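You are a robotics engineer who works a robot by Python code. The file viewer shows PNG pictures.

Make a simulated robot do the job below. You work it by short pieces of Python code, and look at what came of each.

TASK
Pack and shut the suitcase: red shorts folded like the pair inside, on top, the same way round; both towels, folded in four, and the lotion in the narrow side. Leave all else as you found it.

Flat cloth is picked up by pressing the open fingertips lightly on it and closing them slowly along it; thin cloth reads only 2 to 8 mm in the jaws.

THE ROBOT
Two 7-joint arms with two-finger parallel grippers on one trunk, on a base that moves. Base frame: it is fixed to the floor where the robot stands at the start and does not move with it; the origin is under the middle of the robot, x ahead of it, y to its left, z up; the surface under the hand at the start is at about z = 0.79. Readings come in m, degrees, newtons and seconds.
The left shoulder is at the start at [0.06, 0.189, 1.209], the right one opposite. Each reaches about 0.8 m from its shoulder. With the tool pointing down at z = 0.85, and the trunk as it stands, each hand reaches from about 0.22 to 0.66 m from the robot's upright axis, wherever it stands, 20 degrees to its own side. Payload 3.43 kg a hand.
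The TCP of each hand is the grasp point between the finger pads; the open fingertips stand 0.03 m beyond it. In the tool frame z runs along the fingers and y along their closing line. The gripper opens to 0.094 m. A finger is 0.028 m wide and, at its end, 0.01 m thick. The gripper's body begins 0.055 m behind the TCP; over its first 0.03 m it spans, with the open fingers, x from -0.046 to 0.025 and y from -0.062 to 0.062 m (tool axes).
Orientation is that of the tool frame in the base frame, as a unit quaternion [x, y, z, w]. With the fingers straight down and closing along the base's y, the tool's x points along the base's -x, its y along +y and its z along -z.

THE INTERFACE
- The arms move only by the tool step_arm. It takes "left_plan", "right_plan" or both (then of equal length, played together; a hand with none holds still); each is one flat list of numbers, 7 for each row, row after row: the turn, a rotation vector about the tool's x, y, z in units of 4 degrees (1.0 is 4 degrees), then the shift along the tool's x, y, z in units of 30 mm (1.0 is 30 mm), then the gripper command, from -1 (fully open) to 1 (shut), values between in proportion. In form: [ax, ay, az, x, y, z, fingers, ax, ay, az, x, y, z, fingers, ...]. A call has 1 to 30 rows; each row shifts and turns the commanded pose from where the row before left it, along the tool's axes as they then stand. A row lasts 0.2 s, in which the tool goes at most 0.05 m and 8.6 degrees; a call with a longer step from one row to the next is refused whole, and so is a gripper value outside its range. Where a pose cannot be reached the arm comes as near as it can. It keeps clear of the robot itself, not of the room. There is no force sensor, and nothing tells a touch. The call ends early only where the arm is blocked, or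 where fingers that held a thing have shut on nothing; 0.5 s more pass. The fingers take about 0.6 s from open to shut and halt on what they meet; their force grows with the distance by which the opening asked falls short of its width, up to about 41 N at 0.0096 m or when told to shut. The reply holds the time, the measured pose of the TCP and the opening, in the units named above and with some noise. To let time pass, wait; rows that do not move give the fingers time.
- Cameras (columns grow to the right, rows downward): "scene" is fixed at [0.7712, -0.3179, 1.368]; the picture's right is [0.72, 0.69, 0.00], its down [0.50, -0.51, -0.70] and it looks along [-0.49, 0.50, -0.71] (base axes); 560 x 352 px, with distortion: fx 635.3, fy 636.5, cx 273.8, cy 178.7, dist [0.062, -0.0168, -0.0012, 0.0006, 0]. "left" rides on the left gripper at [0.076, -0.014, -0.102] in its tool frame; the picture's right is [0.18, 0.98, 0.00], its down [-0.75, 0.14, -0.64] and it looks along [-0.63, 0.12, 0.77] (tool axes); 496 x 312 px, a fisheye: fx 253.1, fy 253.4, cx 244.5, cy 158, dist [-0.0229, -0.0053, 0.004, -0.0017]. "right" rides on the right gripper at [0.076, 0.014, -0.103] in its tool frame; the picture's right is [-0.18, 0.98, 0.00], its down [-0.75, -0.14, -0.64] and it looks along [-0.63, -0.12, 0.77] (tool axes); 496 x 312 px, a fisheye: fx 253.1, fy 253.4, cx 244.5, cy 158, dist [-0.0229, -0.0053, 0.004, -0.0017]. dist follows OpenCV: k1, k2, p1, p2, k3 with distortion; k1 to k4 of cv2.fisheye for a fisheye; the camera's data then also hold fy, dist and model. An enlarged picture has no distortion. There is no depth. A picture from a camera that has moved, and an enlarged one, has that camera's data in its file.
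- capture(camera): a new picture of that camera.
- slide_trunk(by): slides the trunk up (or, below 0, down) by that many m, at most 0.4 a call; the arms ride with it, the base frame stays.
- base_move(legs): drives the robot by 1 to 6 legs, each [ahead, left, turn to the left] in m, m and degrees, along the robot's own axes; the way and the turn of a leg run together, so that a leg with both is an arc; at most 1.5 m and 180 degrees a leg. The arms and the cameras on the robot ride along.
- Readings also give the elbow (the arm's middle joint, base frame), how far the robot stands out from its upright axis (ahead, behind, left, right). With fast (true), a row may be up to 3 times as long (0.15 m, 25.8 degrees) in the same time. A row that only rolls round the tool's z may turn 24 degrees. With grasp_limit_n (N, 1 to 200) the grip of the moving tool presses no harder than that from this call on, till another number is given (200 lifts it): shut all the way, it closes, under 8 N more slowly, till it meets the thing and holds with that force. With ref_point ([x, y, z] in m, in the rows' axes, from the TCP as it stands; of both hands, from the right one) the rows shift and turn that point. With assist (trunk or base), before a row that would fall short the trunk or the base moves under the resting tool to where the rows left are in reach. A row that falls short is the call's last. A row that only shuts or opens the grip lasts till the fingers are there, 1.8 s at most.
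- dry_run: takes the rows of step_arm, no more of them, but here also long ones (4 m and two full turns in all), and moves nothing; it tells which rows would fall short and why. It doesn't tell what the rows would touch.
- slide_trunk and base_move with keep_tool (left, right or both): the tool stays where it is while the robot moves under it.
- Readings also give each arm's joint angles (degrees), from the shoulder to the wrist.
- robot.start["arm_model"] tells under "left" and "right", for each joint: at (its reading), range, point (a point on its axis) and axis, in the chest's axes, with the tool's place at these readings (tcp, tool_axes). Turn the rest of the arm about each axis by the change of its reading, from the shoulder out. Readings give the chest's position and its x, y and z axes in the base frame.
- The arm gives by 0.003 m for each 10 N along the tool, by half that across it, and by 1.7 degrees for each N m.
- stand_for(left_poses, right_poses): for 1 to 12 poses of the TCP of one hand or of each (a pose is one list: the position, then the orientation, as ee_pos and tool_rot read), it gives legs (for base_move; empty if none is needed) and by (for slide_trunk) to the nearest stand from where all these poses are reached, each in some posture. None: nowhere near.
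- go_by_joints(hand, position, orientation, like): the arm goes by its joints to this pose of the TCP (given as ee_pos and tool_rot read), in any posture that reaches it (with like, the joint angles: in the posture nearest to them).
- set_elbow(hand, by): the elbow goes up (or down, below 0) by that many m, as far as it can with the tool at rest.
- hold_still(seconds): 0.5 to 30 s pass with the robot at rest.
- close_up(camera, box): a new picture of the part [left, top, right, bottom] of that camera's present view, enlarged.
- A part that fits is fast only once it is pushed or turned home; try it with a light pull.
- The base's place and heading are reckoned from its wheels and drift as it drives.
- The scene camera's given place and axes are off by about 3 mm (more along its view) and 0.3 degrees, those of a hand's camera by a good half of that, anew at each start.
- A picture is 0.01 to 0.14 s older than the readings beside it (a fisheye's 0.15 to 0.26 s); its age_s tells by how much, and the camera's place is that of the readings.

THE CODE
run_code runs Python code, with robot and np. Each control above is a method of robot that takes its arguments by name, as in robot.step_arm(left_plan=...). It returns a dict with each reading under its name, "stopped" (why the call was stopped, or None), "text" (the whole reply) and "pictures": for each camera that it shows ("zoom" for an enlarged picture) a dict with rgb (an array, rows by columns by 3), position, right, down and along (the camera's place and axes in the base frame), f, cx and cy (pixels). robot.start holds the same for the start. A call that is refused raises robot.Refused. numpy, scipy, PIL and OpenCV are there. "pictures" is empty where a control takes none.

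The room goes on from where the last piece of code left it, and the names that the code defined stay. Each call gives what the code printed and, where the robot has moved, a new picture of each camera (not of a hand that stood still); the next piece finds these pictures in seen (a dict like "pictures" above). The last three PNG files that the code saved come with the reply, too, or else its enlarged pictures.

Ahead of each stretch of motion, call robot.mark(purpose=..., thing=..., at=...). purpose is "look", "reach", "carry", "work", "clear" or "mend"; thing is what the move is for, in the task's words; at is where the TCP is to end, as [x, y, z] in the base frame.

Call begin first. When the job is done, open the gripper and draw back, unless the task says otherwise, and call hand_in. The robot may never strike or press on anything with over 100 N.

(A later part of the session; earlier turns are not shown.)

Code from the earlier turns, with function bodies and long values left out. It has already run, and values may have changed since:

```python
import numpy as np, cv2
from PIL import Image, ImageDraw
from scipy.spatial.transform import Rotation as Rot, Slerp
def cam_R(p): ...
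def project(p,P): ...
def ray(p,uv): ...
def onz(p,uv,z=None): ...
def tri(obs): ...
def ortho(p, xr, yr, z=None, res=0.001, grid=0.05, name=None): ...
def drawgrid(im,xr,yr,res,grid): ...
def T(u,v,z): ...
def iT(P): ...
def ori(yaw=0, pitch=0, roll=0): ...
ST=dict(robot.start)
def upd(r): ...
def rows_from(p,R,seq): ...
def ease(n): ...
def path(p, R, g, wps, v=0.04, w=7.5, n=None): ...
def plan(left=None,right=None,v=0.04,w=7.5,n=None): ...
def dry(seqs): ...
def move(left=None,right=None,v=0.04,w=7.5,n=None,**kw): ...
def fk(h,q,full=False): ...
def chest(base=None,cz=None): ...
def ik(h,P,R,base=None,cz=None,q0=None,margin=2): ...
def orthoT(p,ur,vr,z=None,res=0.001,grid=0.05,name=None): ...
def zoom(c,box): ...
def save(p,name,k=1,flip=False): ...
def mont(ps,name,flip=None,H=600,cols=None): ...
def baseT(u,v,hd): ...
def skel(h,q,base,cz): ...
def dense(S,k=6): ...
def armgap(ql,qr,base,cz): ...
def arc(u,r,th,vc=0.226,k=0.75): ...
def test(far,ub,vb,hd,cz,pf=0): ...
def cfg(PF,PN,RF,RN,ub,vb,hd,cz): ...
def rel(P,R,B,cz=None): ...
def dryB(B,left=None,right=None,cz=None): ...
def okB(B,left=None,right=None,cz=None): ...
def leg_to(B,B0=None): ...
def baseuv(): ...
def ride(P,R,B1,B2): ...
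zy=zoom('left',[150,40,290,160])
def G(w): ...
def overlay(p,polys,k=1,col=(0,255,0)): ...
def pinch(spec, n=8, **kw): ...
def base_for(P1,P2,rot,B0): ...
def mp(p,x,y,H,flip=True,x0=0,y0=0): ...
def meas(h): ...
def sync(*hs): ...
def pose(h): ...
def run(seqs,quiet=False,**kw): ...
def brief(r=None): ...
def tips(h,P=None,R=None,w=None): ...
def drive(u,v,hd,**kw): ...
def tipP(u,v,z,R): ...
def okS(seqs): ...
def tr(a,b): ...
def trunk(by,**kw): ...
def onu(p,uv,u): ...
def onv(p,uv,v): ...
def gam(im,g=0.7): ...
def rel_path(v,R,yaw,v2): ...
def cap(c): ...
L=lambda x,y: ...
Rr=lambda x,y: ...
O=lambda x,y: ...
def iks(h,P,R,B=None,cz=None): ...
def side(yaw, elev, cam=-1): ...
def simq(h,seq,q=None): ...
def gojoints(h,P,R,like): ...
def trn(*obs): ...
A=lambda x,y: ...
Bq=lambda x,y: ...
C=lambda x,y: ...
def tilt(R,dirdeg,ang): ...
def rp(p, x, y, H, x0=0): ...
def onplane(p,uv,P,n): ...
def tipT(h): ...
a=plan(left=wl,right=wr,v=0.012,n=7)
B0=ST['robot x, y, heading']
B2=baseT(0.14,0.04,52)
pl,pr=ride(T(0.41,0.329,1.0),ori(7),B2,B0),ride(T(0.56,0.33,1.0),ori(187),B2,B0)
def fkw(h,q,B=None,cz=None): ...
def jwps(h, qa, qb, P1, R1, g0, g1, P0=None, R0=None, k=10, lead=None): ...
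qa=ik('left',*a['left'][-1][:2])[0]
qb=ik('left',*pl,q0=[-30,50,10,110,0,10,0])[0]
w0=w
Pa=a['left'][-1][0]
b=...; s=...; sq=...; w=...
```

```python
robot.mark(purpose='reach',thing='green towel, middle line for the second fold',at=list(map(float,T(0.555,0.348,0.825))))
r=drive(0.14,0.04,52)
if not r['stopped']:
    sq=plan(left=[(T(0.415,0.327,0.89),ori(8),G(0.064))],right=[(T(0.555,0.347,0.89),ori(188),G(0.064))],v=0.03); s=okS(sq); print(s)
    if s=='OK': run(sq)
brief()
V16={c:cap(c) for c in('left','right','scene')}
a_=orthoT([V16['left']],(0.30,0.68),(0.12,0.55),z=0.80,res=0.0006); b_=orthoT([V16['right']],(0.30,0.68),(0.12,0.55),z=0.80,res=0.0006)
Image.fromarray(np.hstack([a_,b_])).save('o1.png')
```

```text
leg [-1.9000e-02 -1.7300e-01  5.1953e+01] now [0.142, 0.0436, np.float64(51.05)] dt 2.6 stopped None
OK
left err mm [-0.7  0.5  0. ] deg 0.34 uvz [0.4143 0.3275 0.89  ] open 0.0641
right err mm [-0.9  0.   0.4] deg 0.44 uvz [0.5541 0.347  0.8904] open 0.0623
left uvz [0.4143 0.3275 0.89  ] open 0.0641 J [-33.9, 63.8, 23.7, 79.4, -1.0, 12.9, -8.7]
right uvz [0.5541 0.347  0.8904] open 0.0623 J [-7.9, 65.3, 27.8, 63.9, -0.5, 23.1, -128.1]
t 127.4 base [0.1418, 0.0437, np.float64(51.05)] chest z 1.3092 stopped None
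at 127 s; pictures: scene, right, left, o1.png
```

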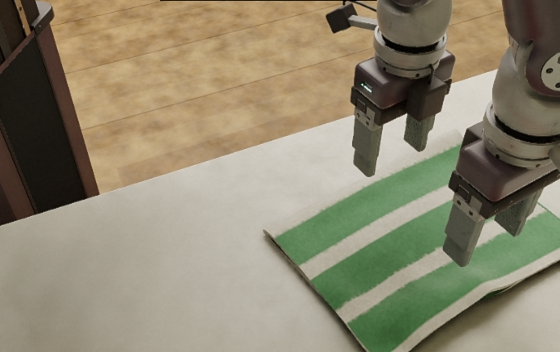

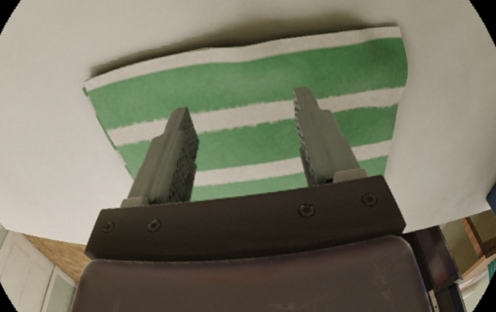

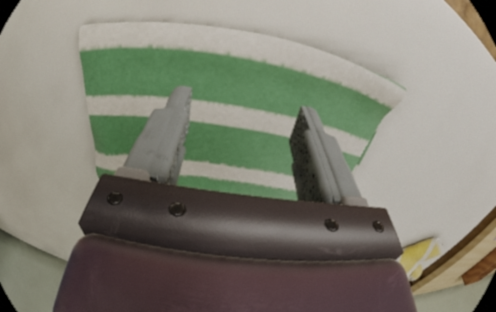

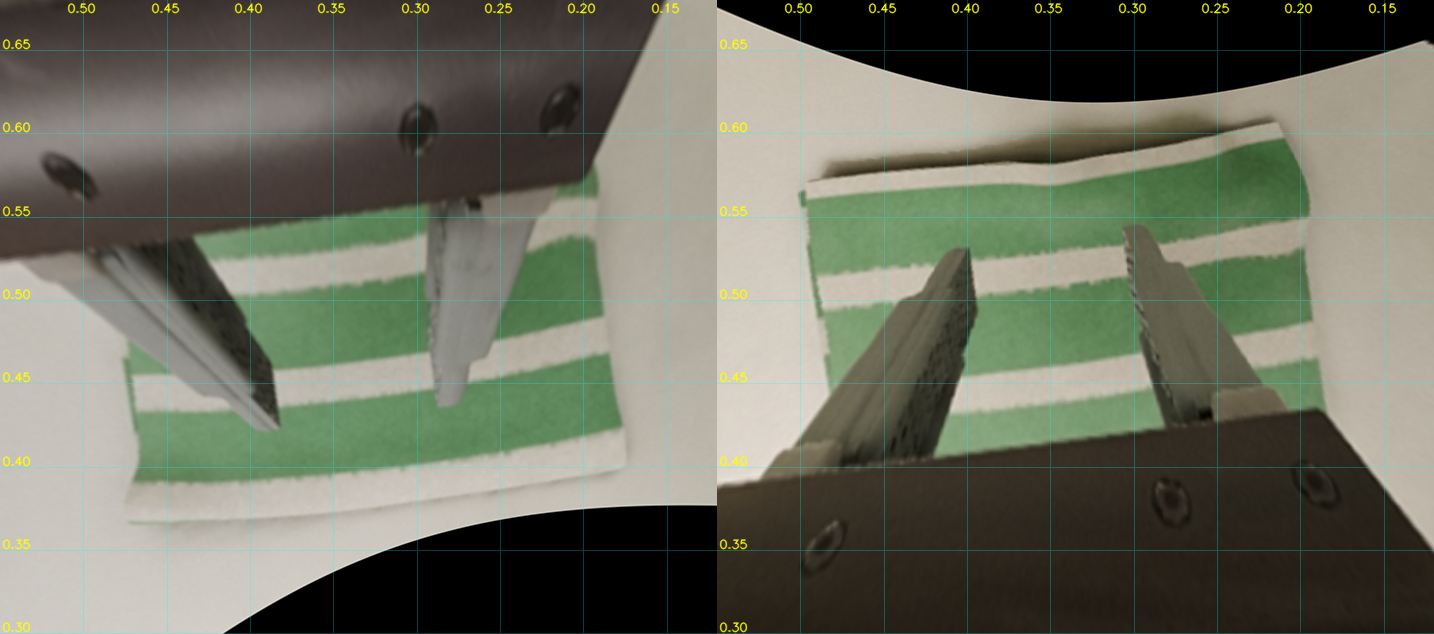

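```python
r=move(left=[(T(0.411,0.324,0.85),ori(8),None),(T(0.411,0.324,0.819),None,None)],right=[(T(0.554,0.347,0.85),ori(188),None),(T(0.554,0.347,0.823),None,None)],v=0.015)
dz={h:meas(h)[0][2]-pose(h)[0][2] for h in('left','right')}; print(dz)
if not r['stopped'] and min(dz.values())>0.0012:
    r=pinch({h:T(0,0,dz[h]-0.003) for h in dz},n=10)
za=zoom('left',[170,10,320,160]); zb=zoom('right',[170,10,320,160]); mont([za,zb],'m1.png',[1,1],H=560)
```

```text
left err mm [-0.1  0.7  4.8] deg 0.44 uvz [0.4109 0.3247 0.8238] open 0.0641
right err mm [-0.4  0.5  5.2] deg 0.52 uvz [0.5536 0.3475 0.8282] open 0.0623
{'left': np.float64(0.0048000000000000265), 'right': np.float64(0.0052000000000000934)}
left err mm [1.6 1.7 4.8] deg 0.34 uvz [0.4126 0.3257 0.8256] open 0.0109
right err mm [-0.7  1.   3.7] deg 0.28 uvz [0.5533 0.348  0.8289] open 0.0116
at 132 s; pictures: scene, right, left, m1.png
```

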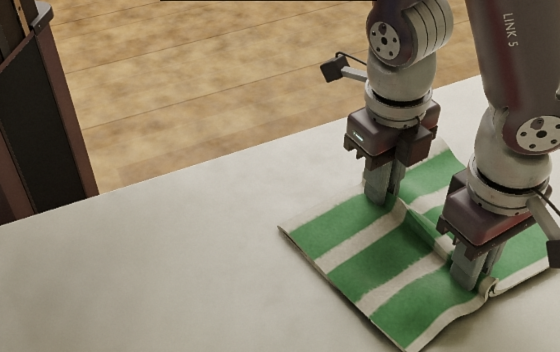

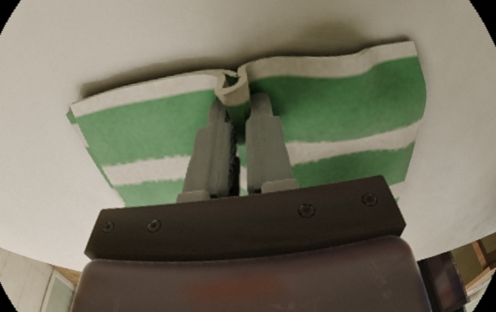

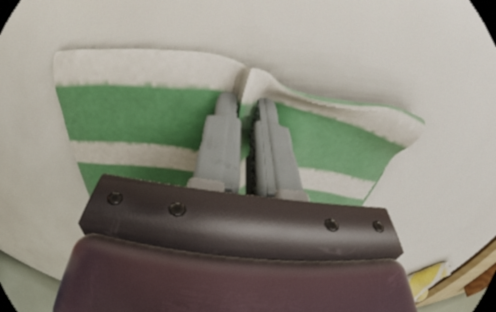

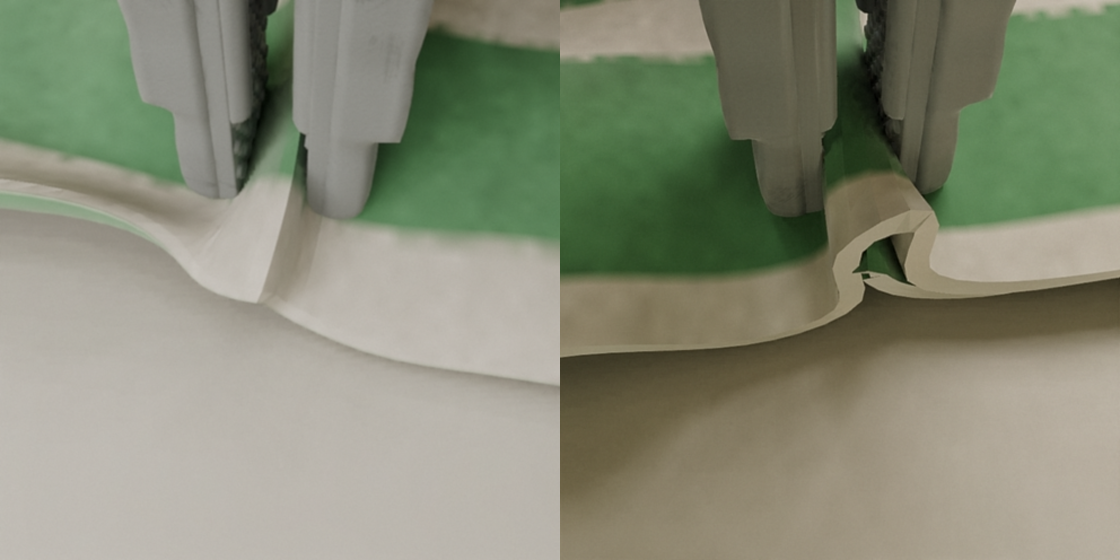

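```python
robot.mark(purpose='carry',thing='green towel, folded in four, to the narrow side',at=list(map(float,T(0.40,-0.745,0.85))))
r=move(left=[(T(0.411,0.324,1.01),ori(8),None)],right=[(T(0.554,0.347,1.013),ori(188),None)],v=0.025)
za=zoom('left',[160,0,330,150]); zb=zoom('right',[160,0,330,150]); zc=zoom('scene',[340,60,559,300]); mont([za,zb,zc],'m1.png',[1,1,0],H=520)
```

```text
left err mm [-0.   1.2  0.2] deg 0.26 uvz [0.411  0.3252 1.0102] open 0.0086
right err mm [-0.6  0.5 -0.9] deg 0.32 uvz [0.5534 0.3475 1.0121] open 0.0106
at 134 s; pictures: scene, right, left, m1.png
```

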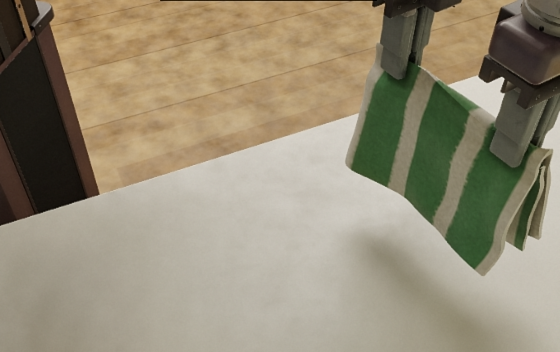

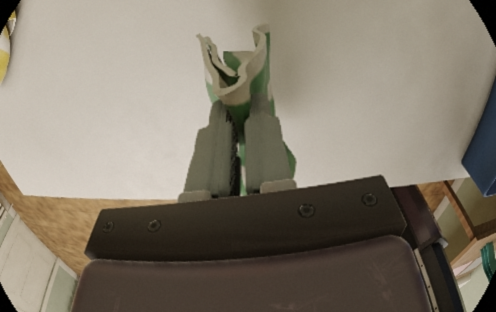

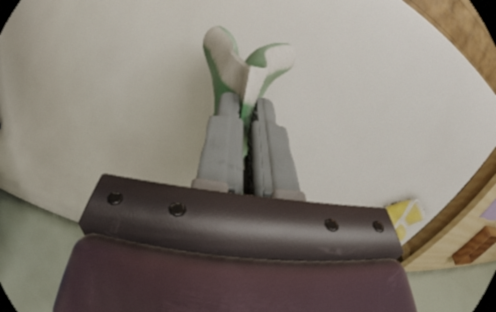

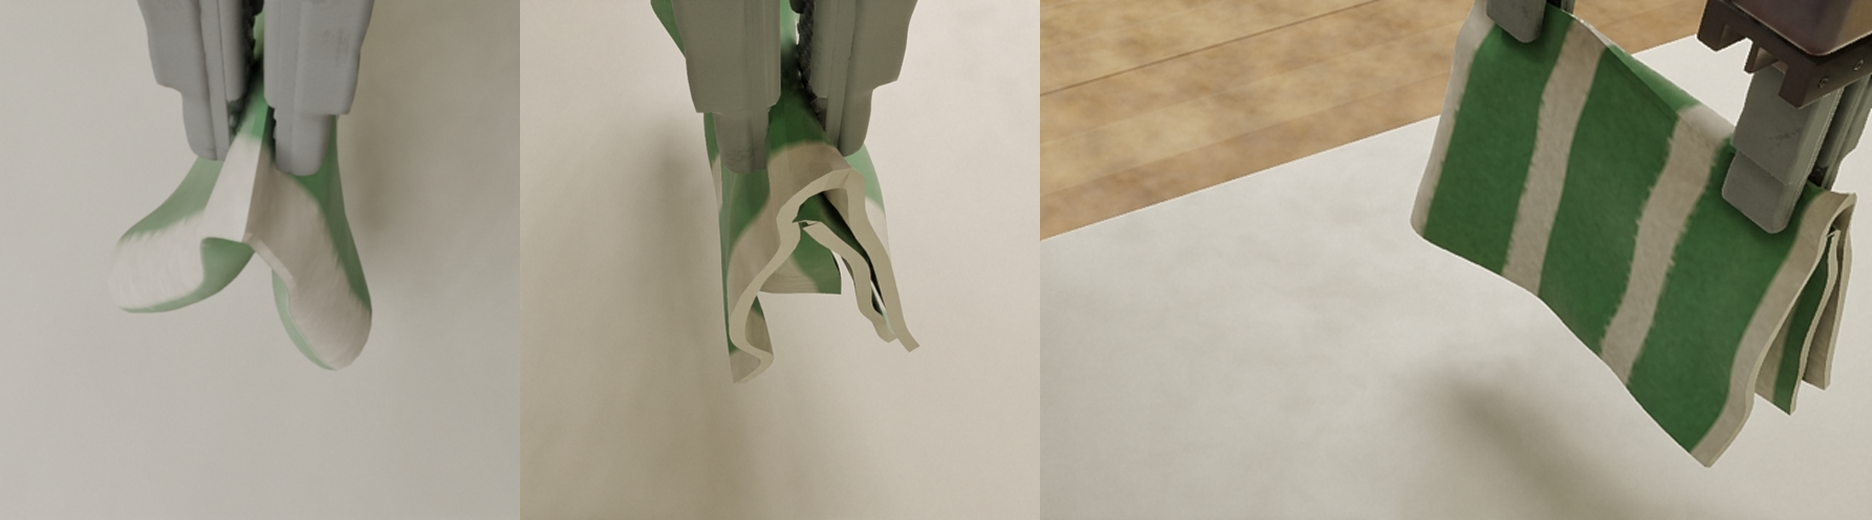

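```python
zb=zoom('right',[190,15,280,105]); zc=zoom('scene',[480,130,559,285]); mont([zb,zc],'m1.png',[1,0],H=800)
```

```text
at 136 s; pictures: none, as the robot has not moved
```

View /workdir/runs/start0/m1.png

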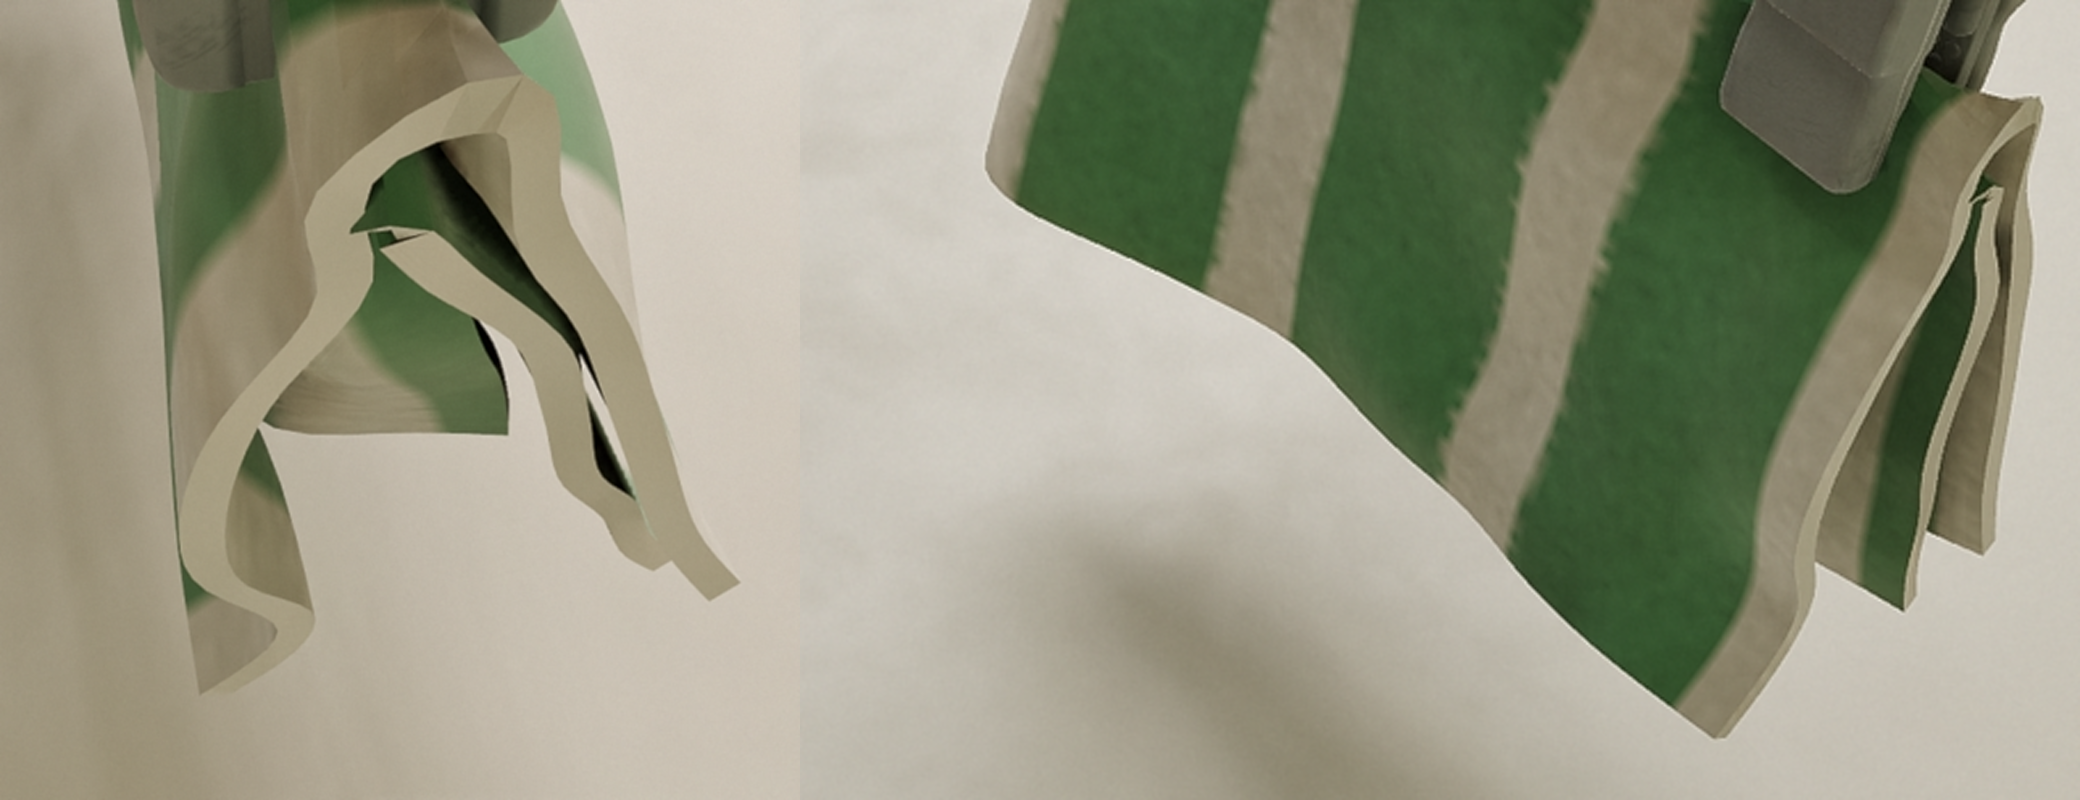

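```python
A=lambda x,y:(zb,mp(zb,x,y,800)); Cc=lambda x,y:(zc,mp(zc,x,y,800,flip=False,x0=800))
print('outer R',trn(A(205,692),Cc(1720,738))); print('inner L',trn(A(655,570),Cc(1906,609))); print('outer L',trn(A(712,600),Cc(1985,553)))
for z in (0.85,0.86,0.87): print(z,iT(onz(*A(262,428),z)).round(3),iT(onz(*A(508,435),z)).round(3))
print('near R',onv(zc,mp(zc,1000,195,800,flip=False,x0=800),0.31))
```

```text
outer R (array([0.5855, 0.3303, 0.8517]), [0.0016, 0.0016])
inner L (array([0.5721, 0.3907, 0.8429]), [0.0022, 0.0022])
outer L (array([0.5815, 0.3922, 0.8704]), [0.0022, 0.0022])
0.85 [0.555 0.339 0.85 ] [0.558 0.373 0.85 ]
0.86 [0.558 0.339 0.86 ] [0.561 0.372 0.86 ]
0.87 [0.561 0.339 0.87 ] [0.563 0.371 0.87 ]
near R [0.35253798 0.31       0.79908344]
at 136 s; pictures: none, as the robot has not moved
```

```python
d8=np.array([np.cos(np.radians(8)),np.sin(np.radians(8)),0])
pN,pF=np.array([0.411,0.324,0]),np.array([0.554,0.347,0])
SZ=[(0.02,0.96),(0.012,0.938),(-0.01,0.925),(-0.06,0.925)]
sq=plan(left=[(T(*(pN+d8*s+[0,0,z-0.002])),ori(8),None) for s,z in SZ],right=[(T(*(pF+d8*s+[0,0,z])),ori(188),None) for s,z in SZ],v=0.018); s=okS(sq); print(s)
if s=='OK':
    robot.mark(purpose='mend',thing='green towel, brush out the curled corner',at=list(map(float,T(*(pF-0.06*d8+[0,0,0.925])))))
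    run(sq)
    zb=zoom('right',[150,0,330,150]); zc=zoom('scene',[380,160,559,330]); mont([zb,zc],'m1.png',[1,0],H=600)
```

```text
OK
left err mm [0.2 1.4 0.2] deg 0.34 uvz [0.3518 0.3171 0.9232] open 0.0086
right err mm [-0.3  1.  -0.5] deg 0.28 uvz [0.4943 0.3396 0.9245] open 0.0106
at 138 s; pictures: scene, right, left, m1.png
```

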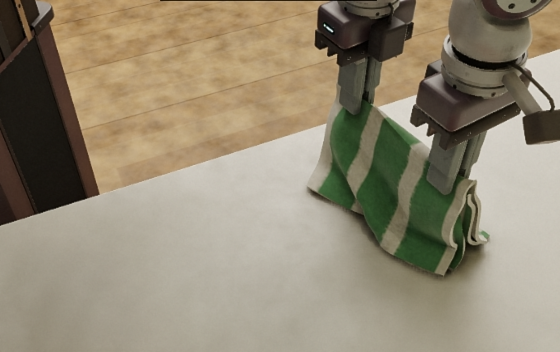

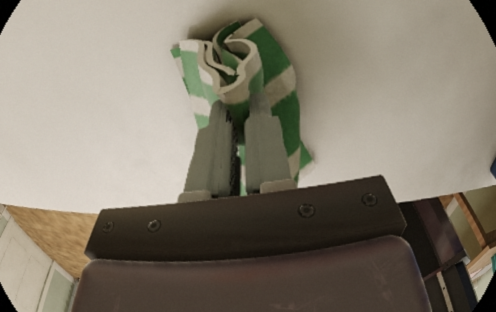

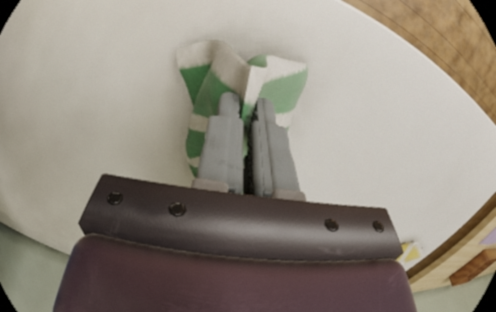

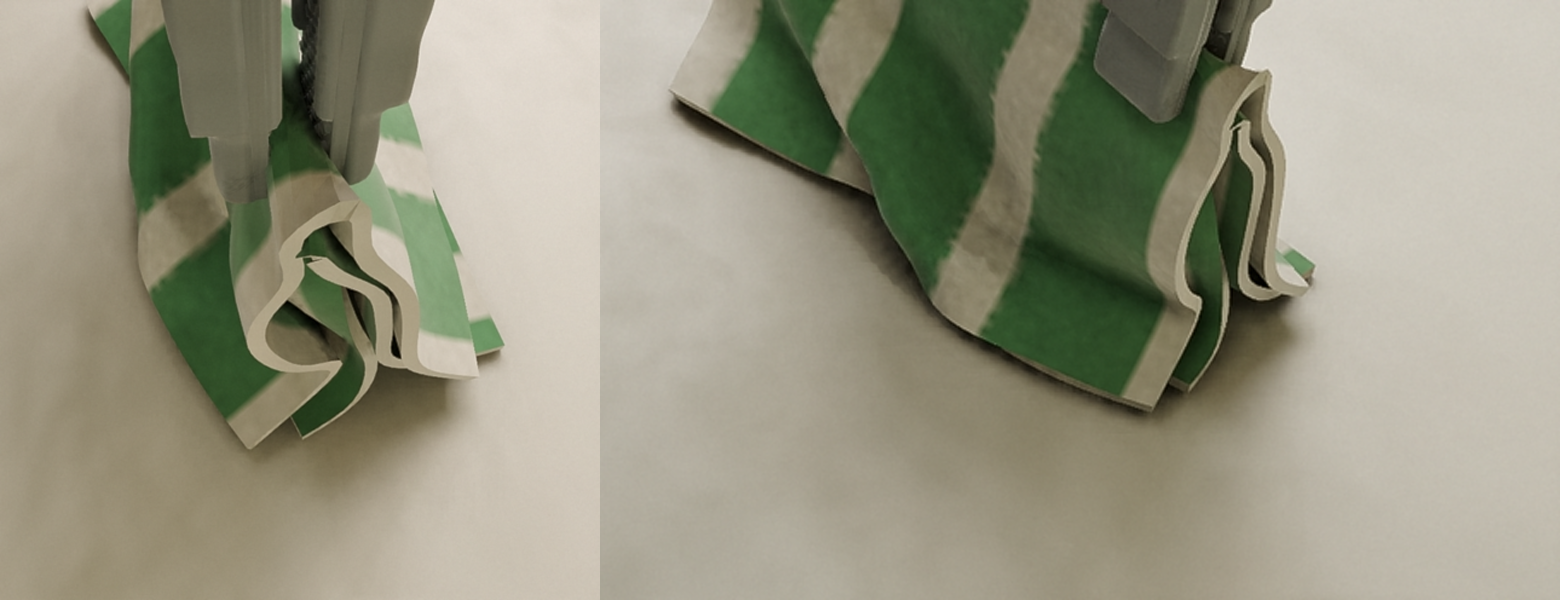

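```python
def lean(R,p): return ori(0,p)*ori(0).inv()*R
B0=ST['robot x, y, heading']; BP=baseT(0.12,-0.52,0)
UZP=[(0.55,1.07,0),(0.64,1.0,12),(0.668,0.935,15),(0.60,0.875,18),(0.555,0.825,20),(0.52,0.95,5)]
for B in (BP,baseT(0.12,-0.50,-8),baseT(0.14,-0.54,0)):
    print(okB(B,left=[(tipP(u,-0.612,z,lean(ori(-90),p)),lean(ori(-90),p)) for u,z,p in UZP],right=[(tipP(u,-0.757,z,lean(ori(90),p)),lean(ori(90),p)) for u,z,p in UZP]))
pl,pr=ride(T(0.52,-0.60,1.11),ori(-90),BP,B0),ride(T(0.52,-0.745,1.11),ori(90),BP,B0); print(iT(pl[0]),iT(pr[0]))
def pairwps(steps):
    # steps: (centre uvz, direction left->right in degrees); keeps the hands' spacing and yaw
    wl,wr=[],[]
    for c,a in steps:
        d=np.array([np.cos(np.radians(a)),np.sin(np.radians(a)),0])*SP/2
        wl.append((T(*(np.array(c)-d)),ori(a),None)); wr.append((T(*(np.array(c)+d)),ori(a+180),None))
    return wl,wr
SP=0.1448; c0=(iT(pose('left')[0])+iT(pose('right')[0]))/2; c1=(iT(pl[0])+iT(pr[0]))/2; a1=-90+baseuv()[2]
st=[(c0+[0,0,0.07],8)]+[((c0+[0,0,0.07])*(1-t)+c1*t,8+(a1-8)*t) for t in (0.25,0.5,0.75,1)]
wl,wr=pairwps(st); sq=plan(left=wl,right=wr,v=0.035); s=okS(sq); print(s,len(sq['left']))
```

```text
r:5 joint 3, 7 at its end (1 is at the 0.019
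OK
r:5, 6 joint 3 at its end (1 is at the sh 0.05
[0.45550697 0.30450344 1.11      ] [0.56826793 0.21334443 1.11      ]
OK 10
at 138 s; pictures: scene
```

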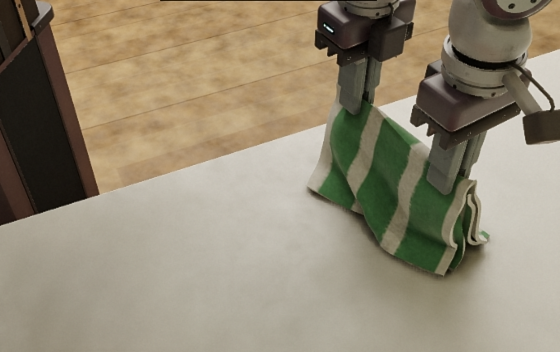

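```python
def drive_via(Ts,**kw):
    B=ST['robot x, y, heading']; legs=[]
    for t in Ts:
        B1=baseT(*t); legs.append(leg_to(B1,B)); B=B1
    t0=ST['t']; r=upd(robot.base_move(legs=legs,**kw)); sync(); print('legs',np.round(legs,3).tolist(),'now',baseuv(),'dt',round(ST['t']-t0,1),'stopped',r['stopped']); return r
robot.mark(purpose='carry',thing='green towel, folded in four, to the narrow side',at=list(map(float,T(0.55,-0.755,0.855))))
run(sq)
zb=zoom('right',[180,0,300,120]); save(zb,'m1.png',1.2,flip=True)
r=drive_via([(0.10,-0.16,18),(0.115,-0.505,-5)]); brief()
V17={c:cap(c) for c in('left','right')}
a_=orthoT([V17['left']],(0.25,0.80),(-0.92,-0.45),z=0.797,res=0.0008); b_=orthoT([V17['right']],(0.25,0.80),(-0.92,-0.45),z=0.797,res=0.0008)
Image.fromarray(gam(np.hstack([a_,b_]))).save('o1.png')
```

```text
left err mm [0.3 0.8 0.4] deg 0.33 uvz [0.4559 0.3052 1.1104] open 0.0081
right err mm [-0.3  0.4 -0.5] deg 0.4 uvz [0.5679 0.2138 1.1095] open 0.0094
legs [[-0.152, -0.146, -33.047], [-0.024, -0.347, -23.0]] now [0.1261, -0.5014, np.float64(-3.95)] dt 4.4 stopped None
left uvz [ 0.5163 -0.6061  1.1103] open 0.0079 J [-38.0, 36.4, 16.5, 90.6, 0.4, 36.3, -52.3]
right uvz [ 0.5052 -0.7503  1.1102] open 0.0087 J [5.7, 16.9, 33.6, 103.6, 0.3, 26.0, -96.2]
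t 145.1 base [0.1261, -0.5014, np.float64(-3.95)] chest z 1.3174 stopped None
at 145 s; pictures: scene, right, left, m1.png, o1.png
```

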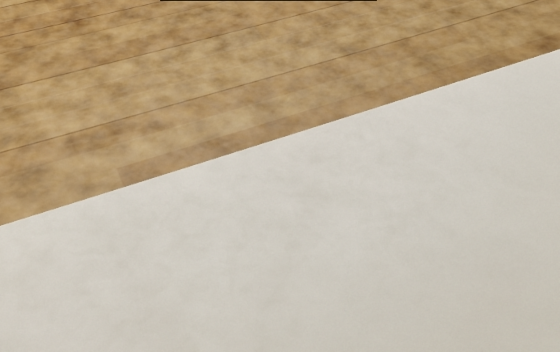

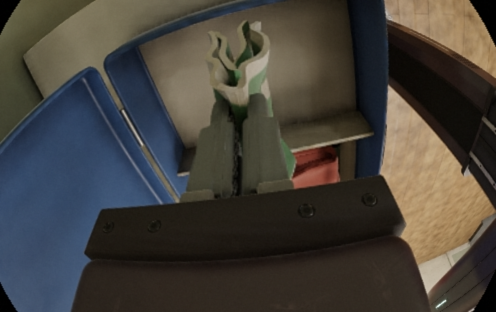

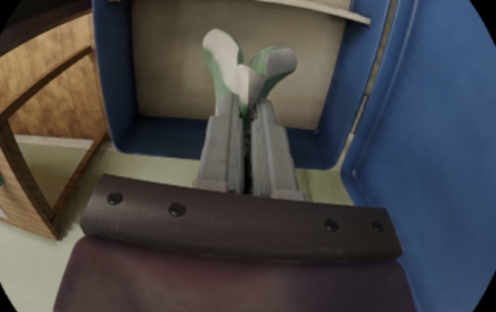

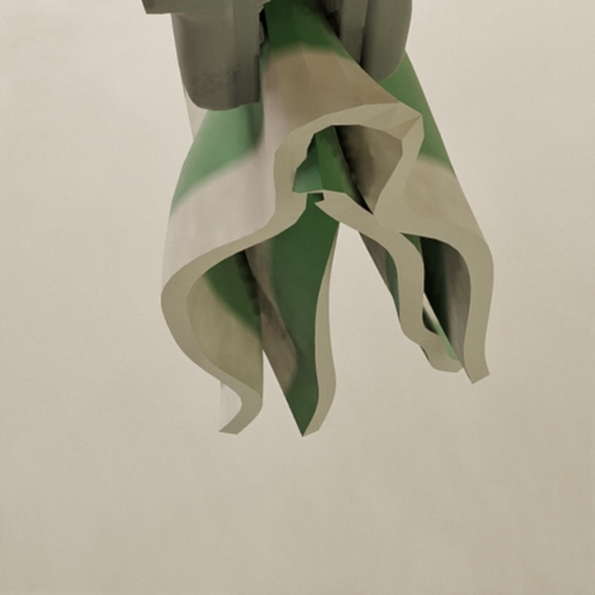

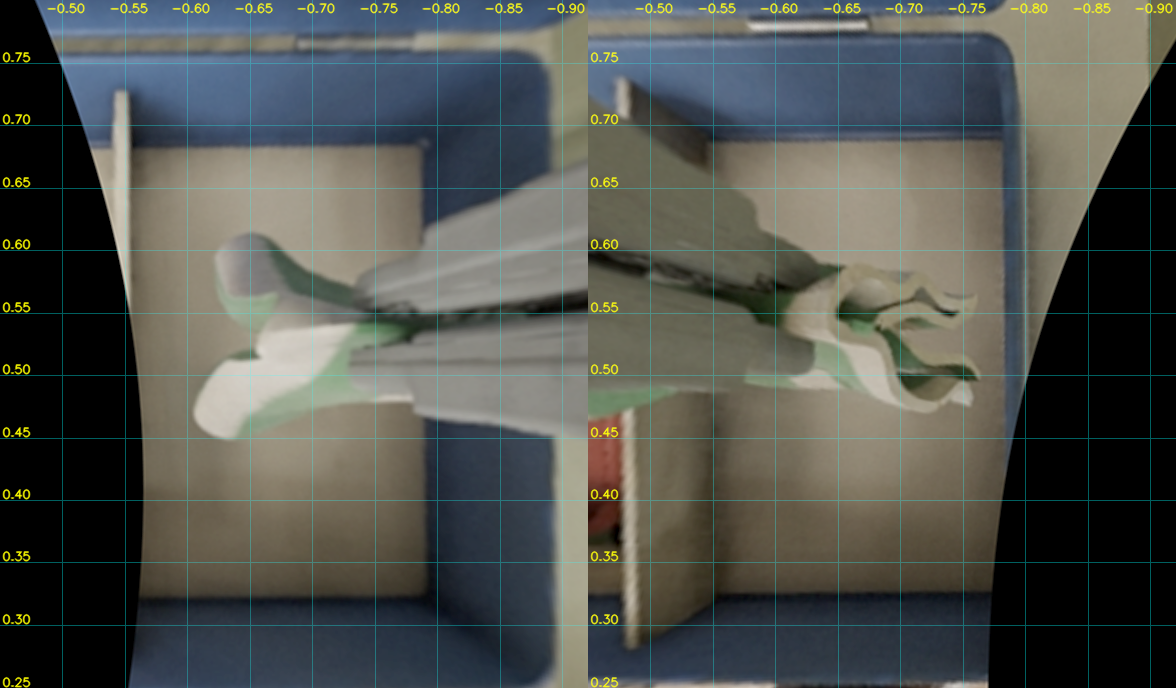

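```python
UZ=[(0.46,1.03),(0.425,0.96),(0.425,0.925),(0.445,0.917),(0.495,0.91),(0.555,0.872),(0.615,0.829)]
RL,RR=ori(-90),ori(90)
sq=plan(left=[(tipP(u,-0.596,z,RL),RL,None) for u,z in UZ],right=[(tipP(u,-0.741,z,RR),RR,None) for u,z in UZ],v=0.022); s=okS(sq); print(s,len(sq['left']))
if s=='OK':
    run(sq); brief()
    za=zoom('left',[40,10,330,230]); zb=zoom('right',[150,10,440,230]); mont([gam(za['rgb']),gam(zb['rgb'])],'m1.png',[1,1],H=600)
```

```text
OK 20
left err mm [-0.  -1.8  0.8] deg 0.25 uvz [ 0.615  -0.5978  0.8598] open 0.0079
right err mm [-0.7 -1.6 -0.5] deg 0.42 uvz [ 0.6143 -0.7426  0.8585] open 0.0087
left uvz [ 0.615  -0.5978  0.8598] open 0.0079 J [-29.7, 90.2, 7.8, 44.6, 0.0, 37.4, -56.3]
right uvz [ 0.6143 -0.7426  0.8585] open 0.0087 J [2.3, 74.8, 25.3, 55.5, 0.9, 24.6, -97.0]
t 150.0 base [0.1261, -0.5012, np.float64(-3.95)] chest z 1.3169 stopped None
at 150 s; pictures: scene, right, left, m1.png
```

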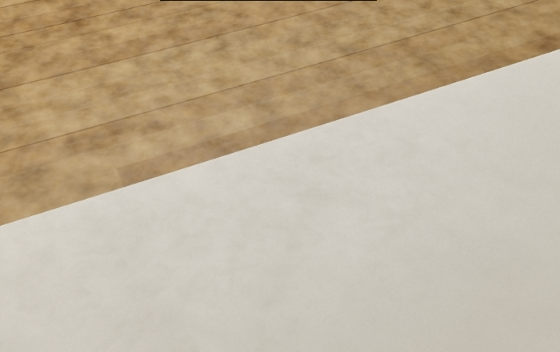

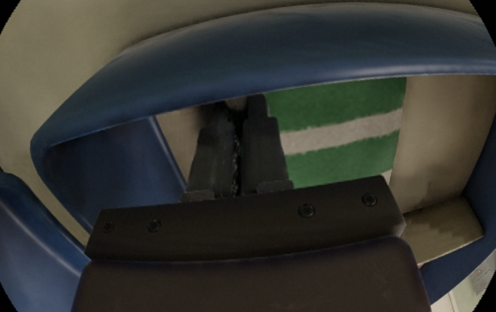

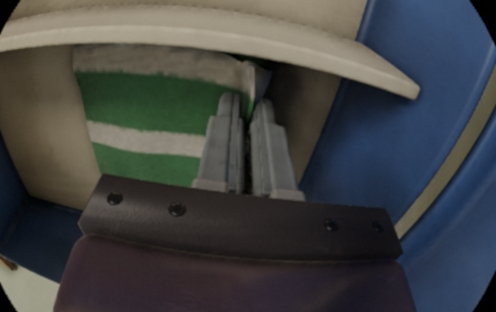

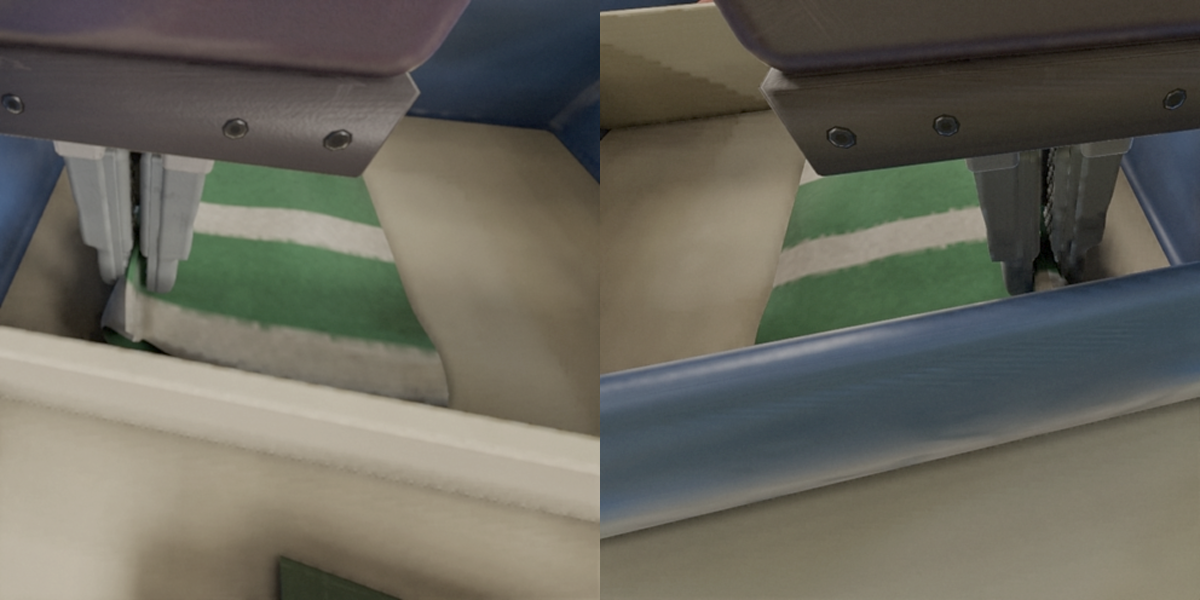

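```python
def rp2(v,R): return [(T(0.618,v,0.864),R,G(0.032)),(T(0.626,v,0.876),R,G(0.036)),(T(0.626,v,0.91),R,G(0.04)),(T(0.59,v,0.97),R,G(0.05))]
a=plan(left=rp2(-0.596,RL),right=rp2(-0.741,RR),v=0.012,n=8)
b={'left':path(*a['left'][-1],[(T(0.42,-0.40,1.10),ori(0),G(0.06))],w=8,n=13),'right':path(*a['right'][-1],[(T(0.50,-0.74,1.04),ori(55),G(0.06)),(T(0.42,-0.70,1.08),ori(0),G(0.06))],w=8,n=13)}
sq={h:a[h]+b[h] for h in a}; s=okS(sq); print(s)
if s=='OK':
    robot.mark(purpose='clear',thing='green towel',at=list(map(float,T(0.42,-0.70,1.08))))
    run(sq); brief()
    zb=zoom('right',[170,30,350,190]); za=zoom('left',[0,20,130,150]); mont([gam(zb['rgb'],0.8),gam(za['rgb'],0.8)],'m1.png',[1,1],H=800)
```

```text
OK
left err mm [-0.6 -1.3  1.2] deg 0.26 uvz [ 0.4194 -0.4013  1.1012] open 0.0609
right err mm [-0.4 -1.6 -0.3] deg 0.32 uvz [ 0.4196 -0.7016  1.0797] open 0.0607
left uvz [ 0.4194 -0.4013  1.1012] open 0.0609 J [-16.3, 9.9, 32.5, 128.0, 0.3, 9.8, 19.9]
right uvz [ 0.4196 -0.7016  1.0797] open 0.0607 J [-2.5, 8.9, 42.4, 119.0, -0.4, 9.5, -1.3]
t 154.6 base [0.1261, -0.5012, np.float64(-3.95)] chest z 1.3167 stopped None
at 155 s; pictures: scene, right, left, m1.png
```

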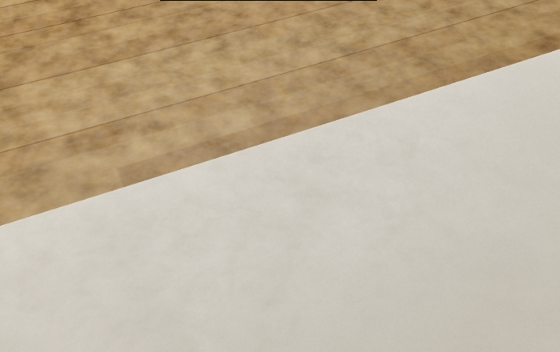

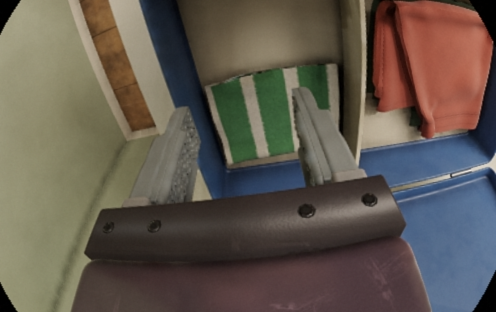

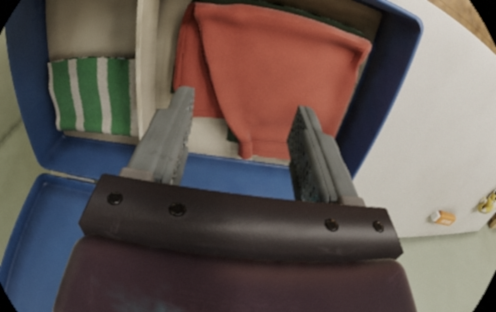

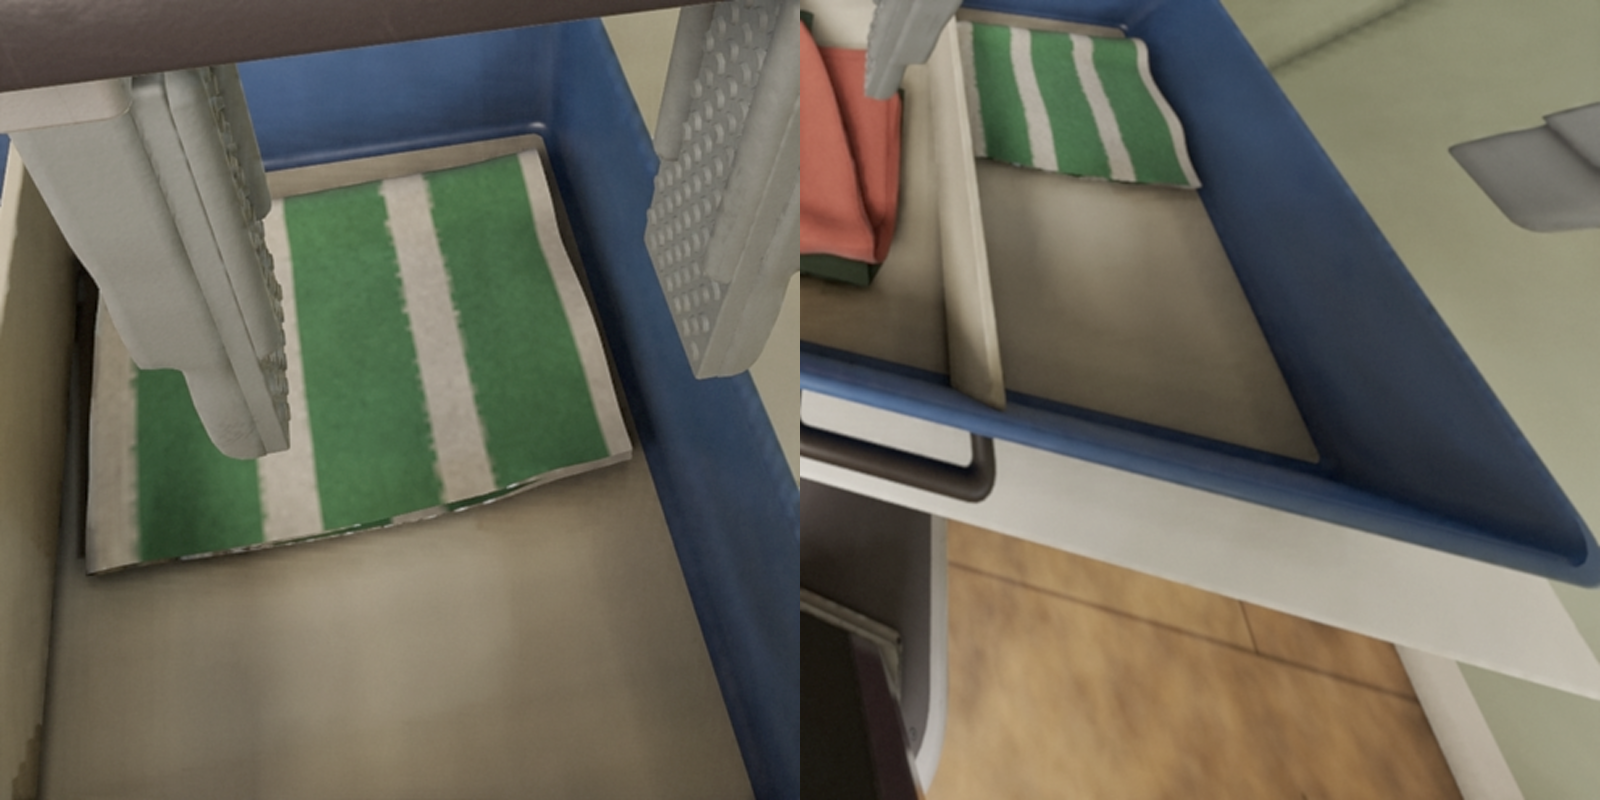

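```python
V18=dict(seen)
z1_=zoom('right',[195,55,275,110]); z2_=zoom('right',[270,40,350,95]); mont([gam(z2_['rgb']),gam(z1_['rgb'])],'m1.png',[1,1],H=520)
print([iT(onz(zb,mp(zb,x,y,800),0.812)).round(3).tolist() for x,y in((86,572),(632,455),(535,150))])
```

```text
[[0.486, -0.565, 0.812], [0.494, -0.779, 0.812], [0.662, -0.777, 0.812]]
at 155 s; pictures: m1.png
```

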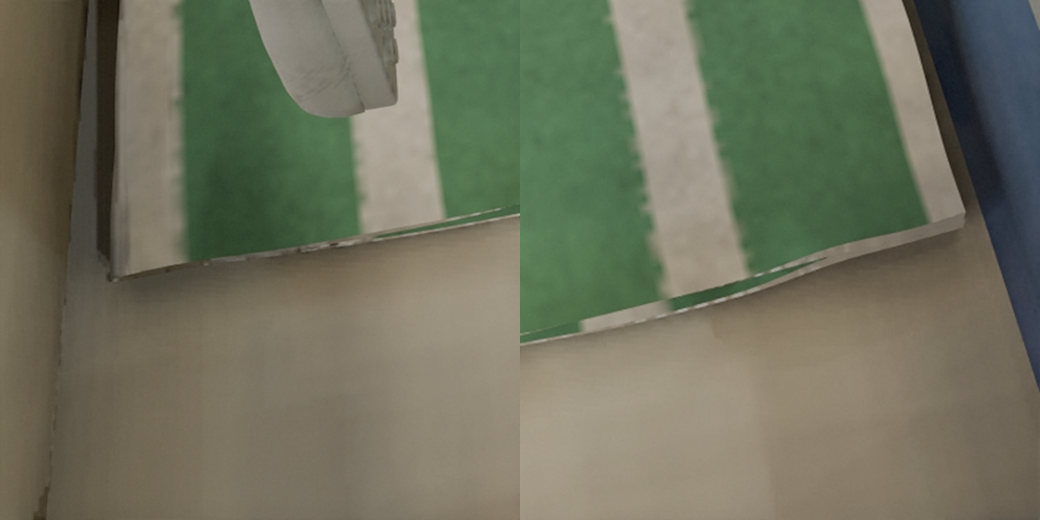

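```python
robot.mark(purpose='reach',thing='yellow towel, two corners of one hem',at=list(map(float,T(0.635,0.92,0.83))))
r=drive(0.17,0.545,4); brief()
V19={c:cap(c) for c in('left','right')}
for c in V19: print(c,project(V19[c],np.array([T(0.635,0.925,0.80),T(0.73,0.785,0.83),T(0.75,0.65,0.80),T(0.58,0.81,0.80),T(0.83,0.75,0.8)])).round())
```

```text
leg [0.044 1.047 7.953] now [0.1798, 0.5659, np.float64(2.85)] dt 5.4 stopped None
left uvz [0.4676 0.7046 1.1009] open 0.0609 J [-16.4, 10.0, 32.5, 127.9, 0.3, 9.9, 19.8]
right uvz [0.5035 0.4068 1.08  ] open 0.0607 J [-2.5, 8.9, 42.4, 119.0, 0.1, 9.5, -1.5]
t 160.0 base [0.1798, 0.5659, np.float64(2.85)] chest z 1.3168 stopped None
left [[323. 145.]
 [244. 173.]
 [180. 156.]
 [282. 107.]
 [217. 191.]]
right [[469. 109.]
 [424. 151.]
 [367. 152.]
 [445.  84.]
 [394. 176.]]
at 160 s; pictures: scene, right, left
```

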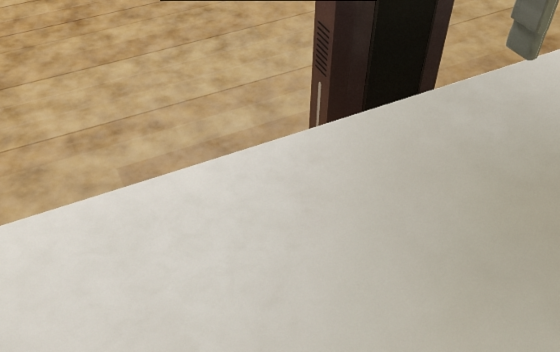

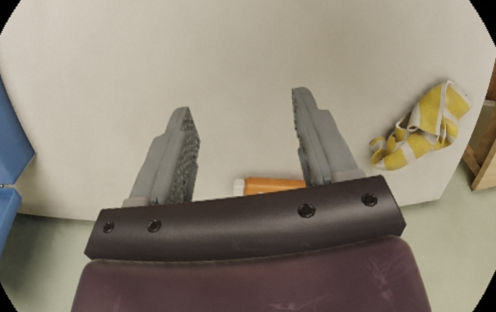

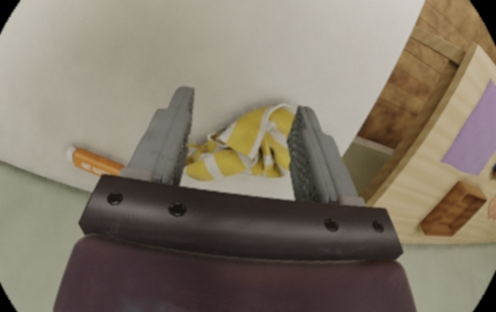

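```python
ya=zoom('left',[185,85,300,195]); yb=zoom('right',[385,72,480,167]); yc=zoom('right',[360,110,430,180])
mont([ya,yb],'m1.png',[1,1],H=900); mont([zy,yc],'m2.png',[1,1],H=900)
print('table left edge',iT(onz(V19['left'],[(420,15),(360,130)],0.79)).round(3),iT(onz(V19['right'],[(487,90),(440,198)],0.79)).round(3))
```

```text
table left edge [[0.302 0.99  0.79 ]
 [0.578 0.993 0.79 ]] [[0.58  0.993 0.79 ]
 [0.966 1.005 0.79 ]]
at 160 s; pictures: m1.png, m2.png
```

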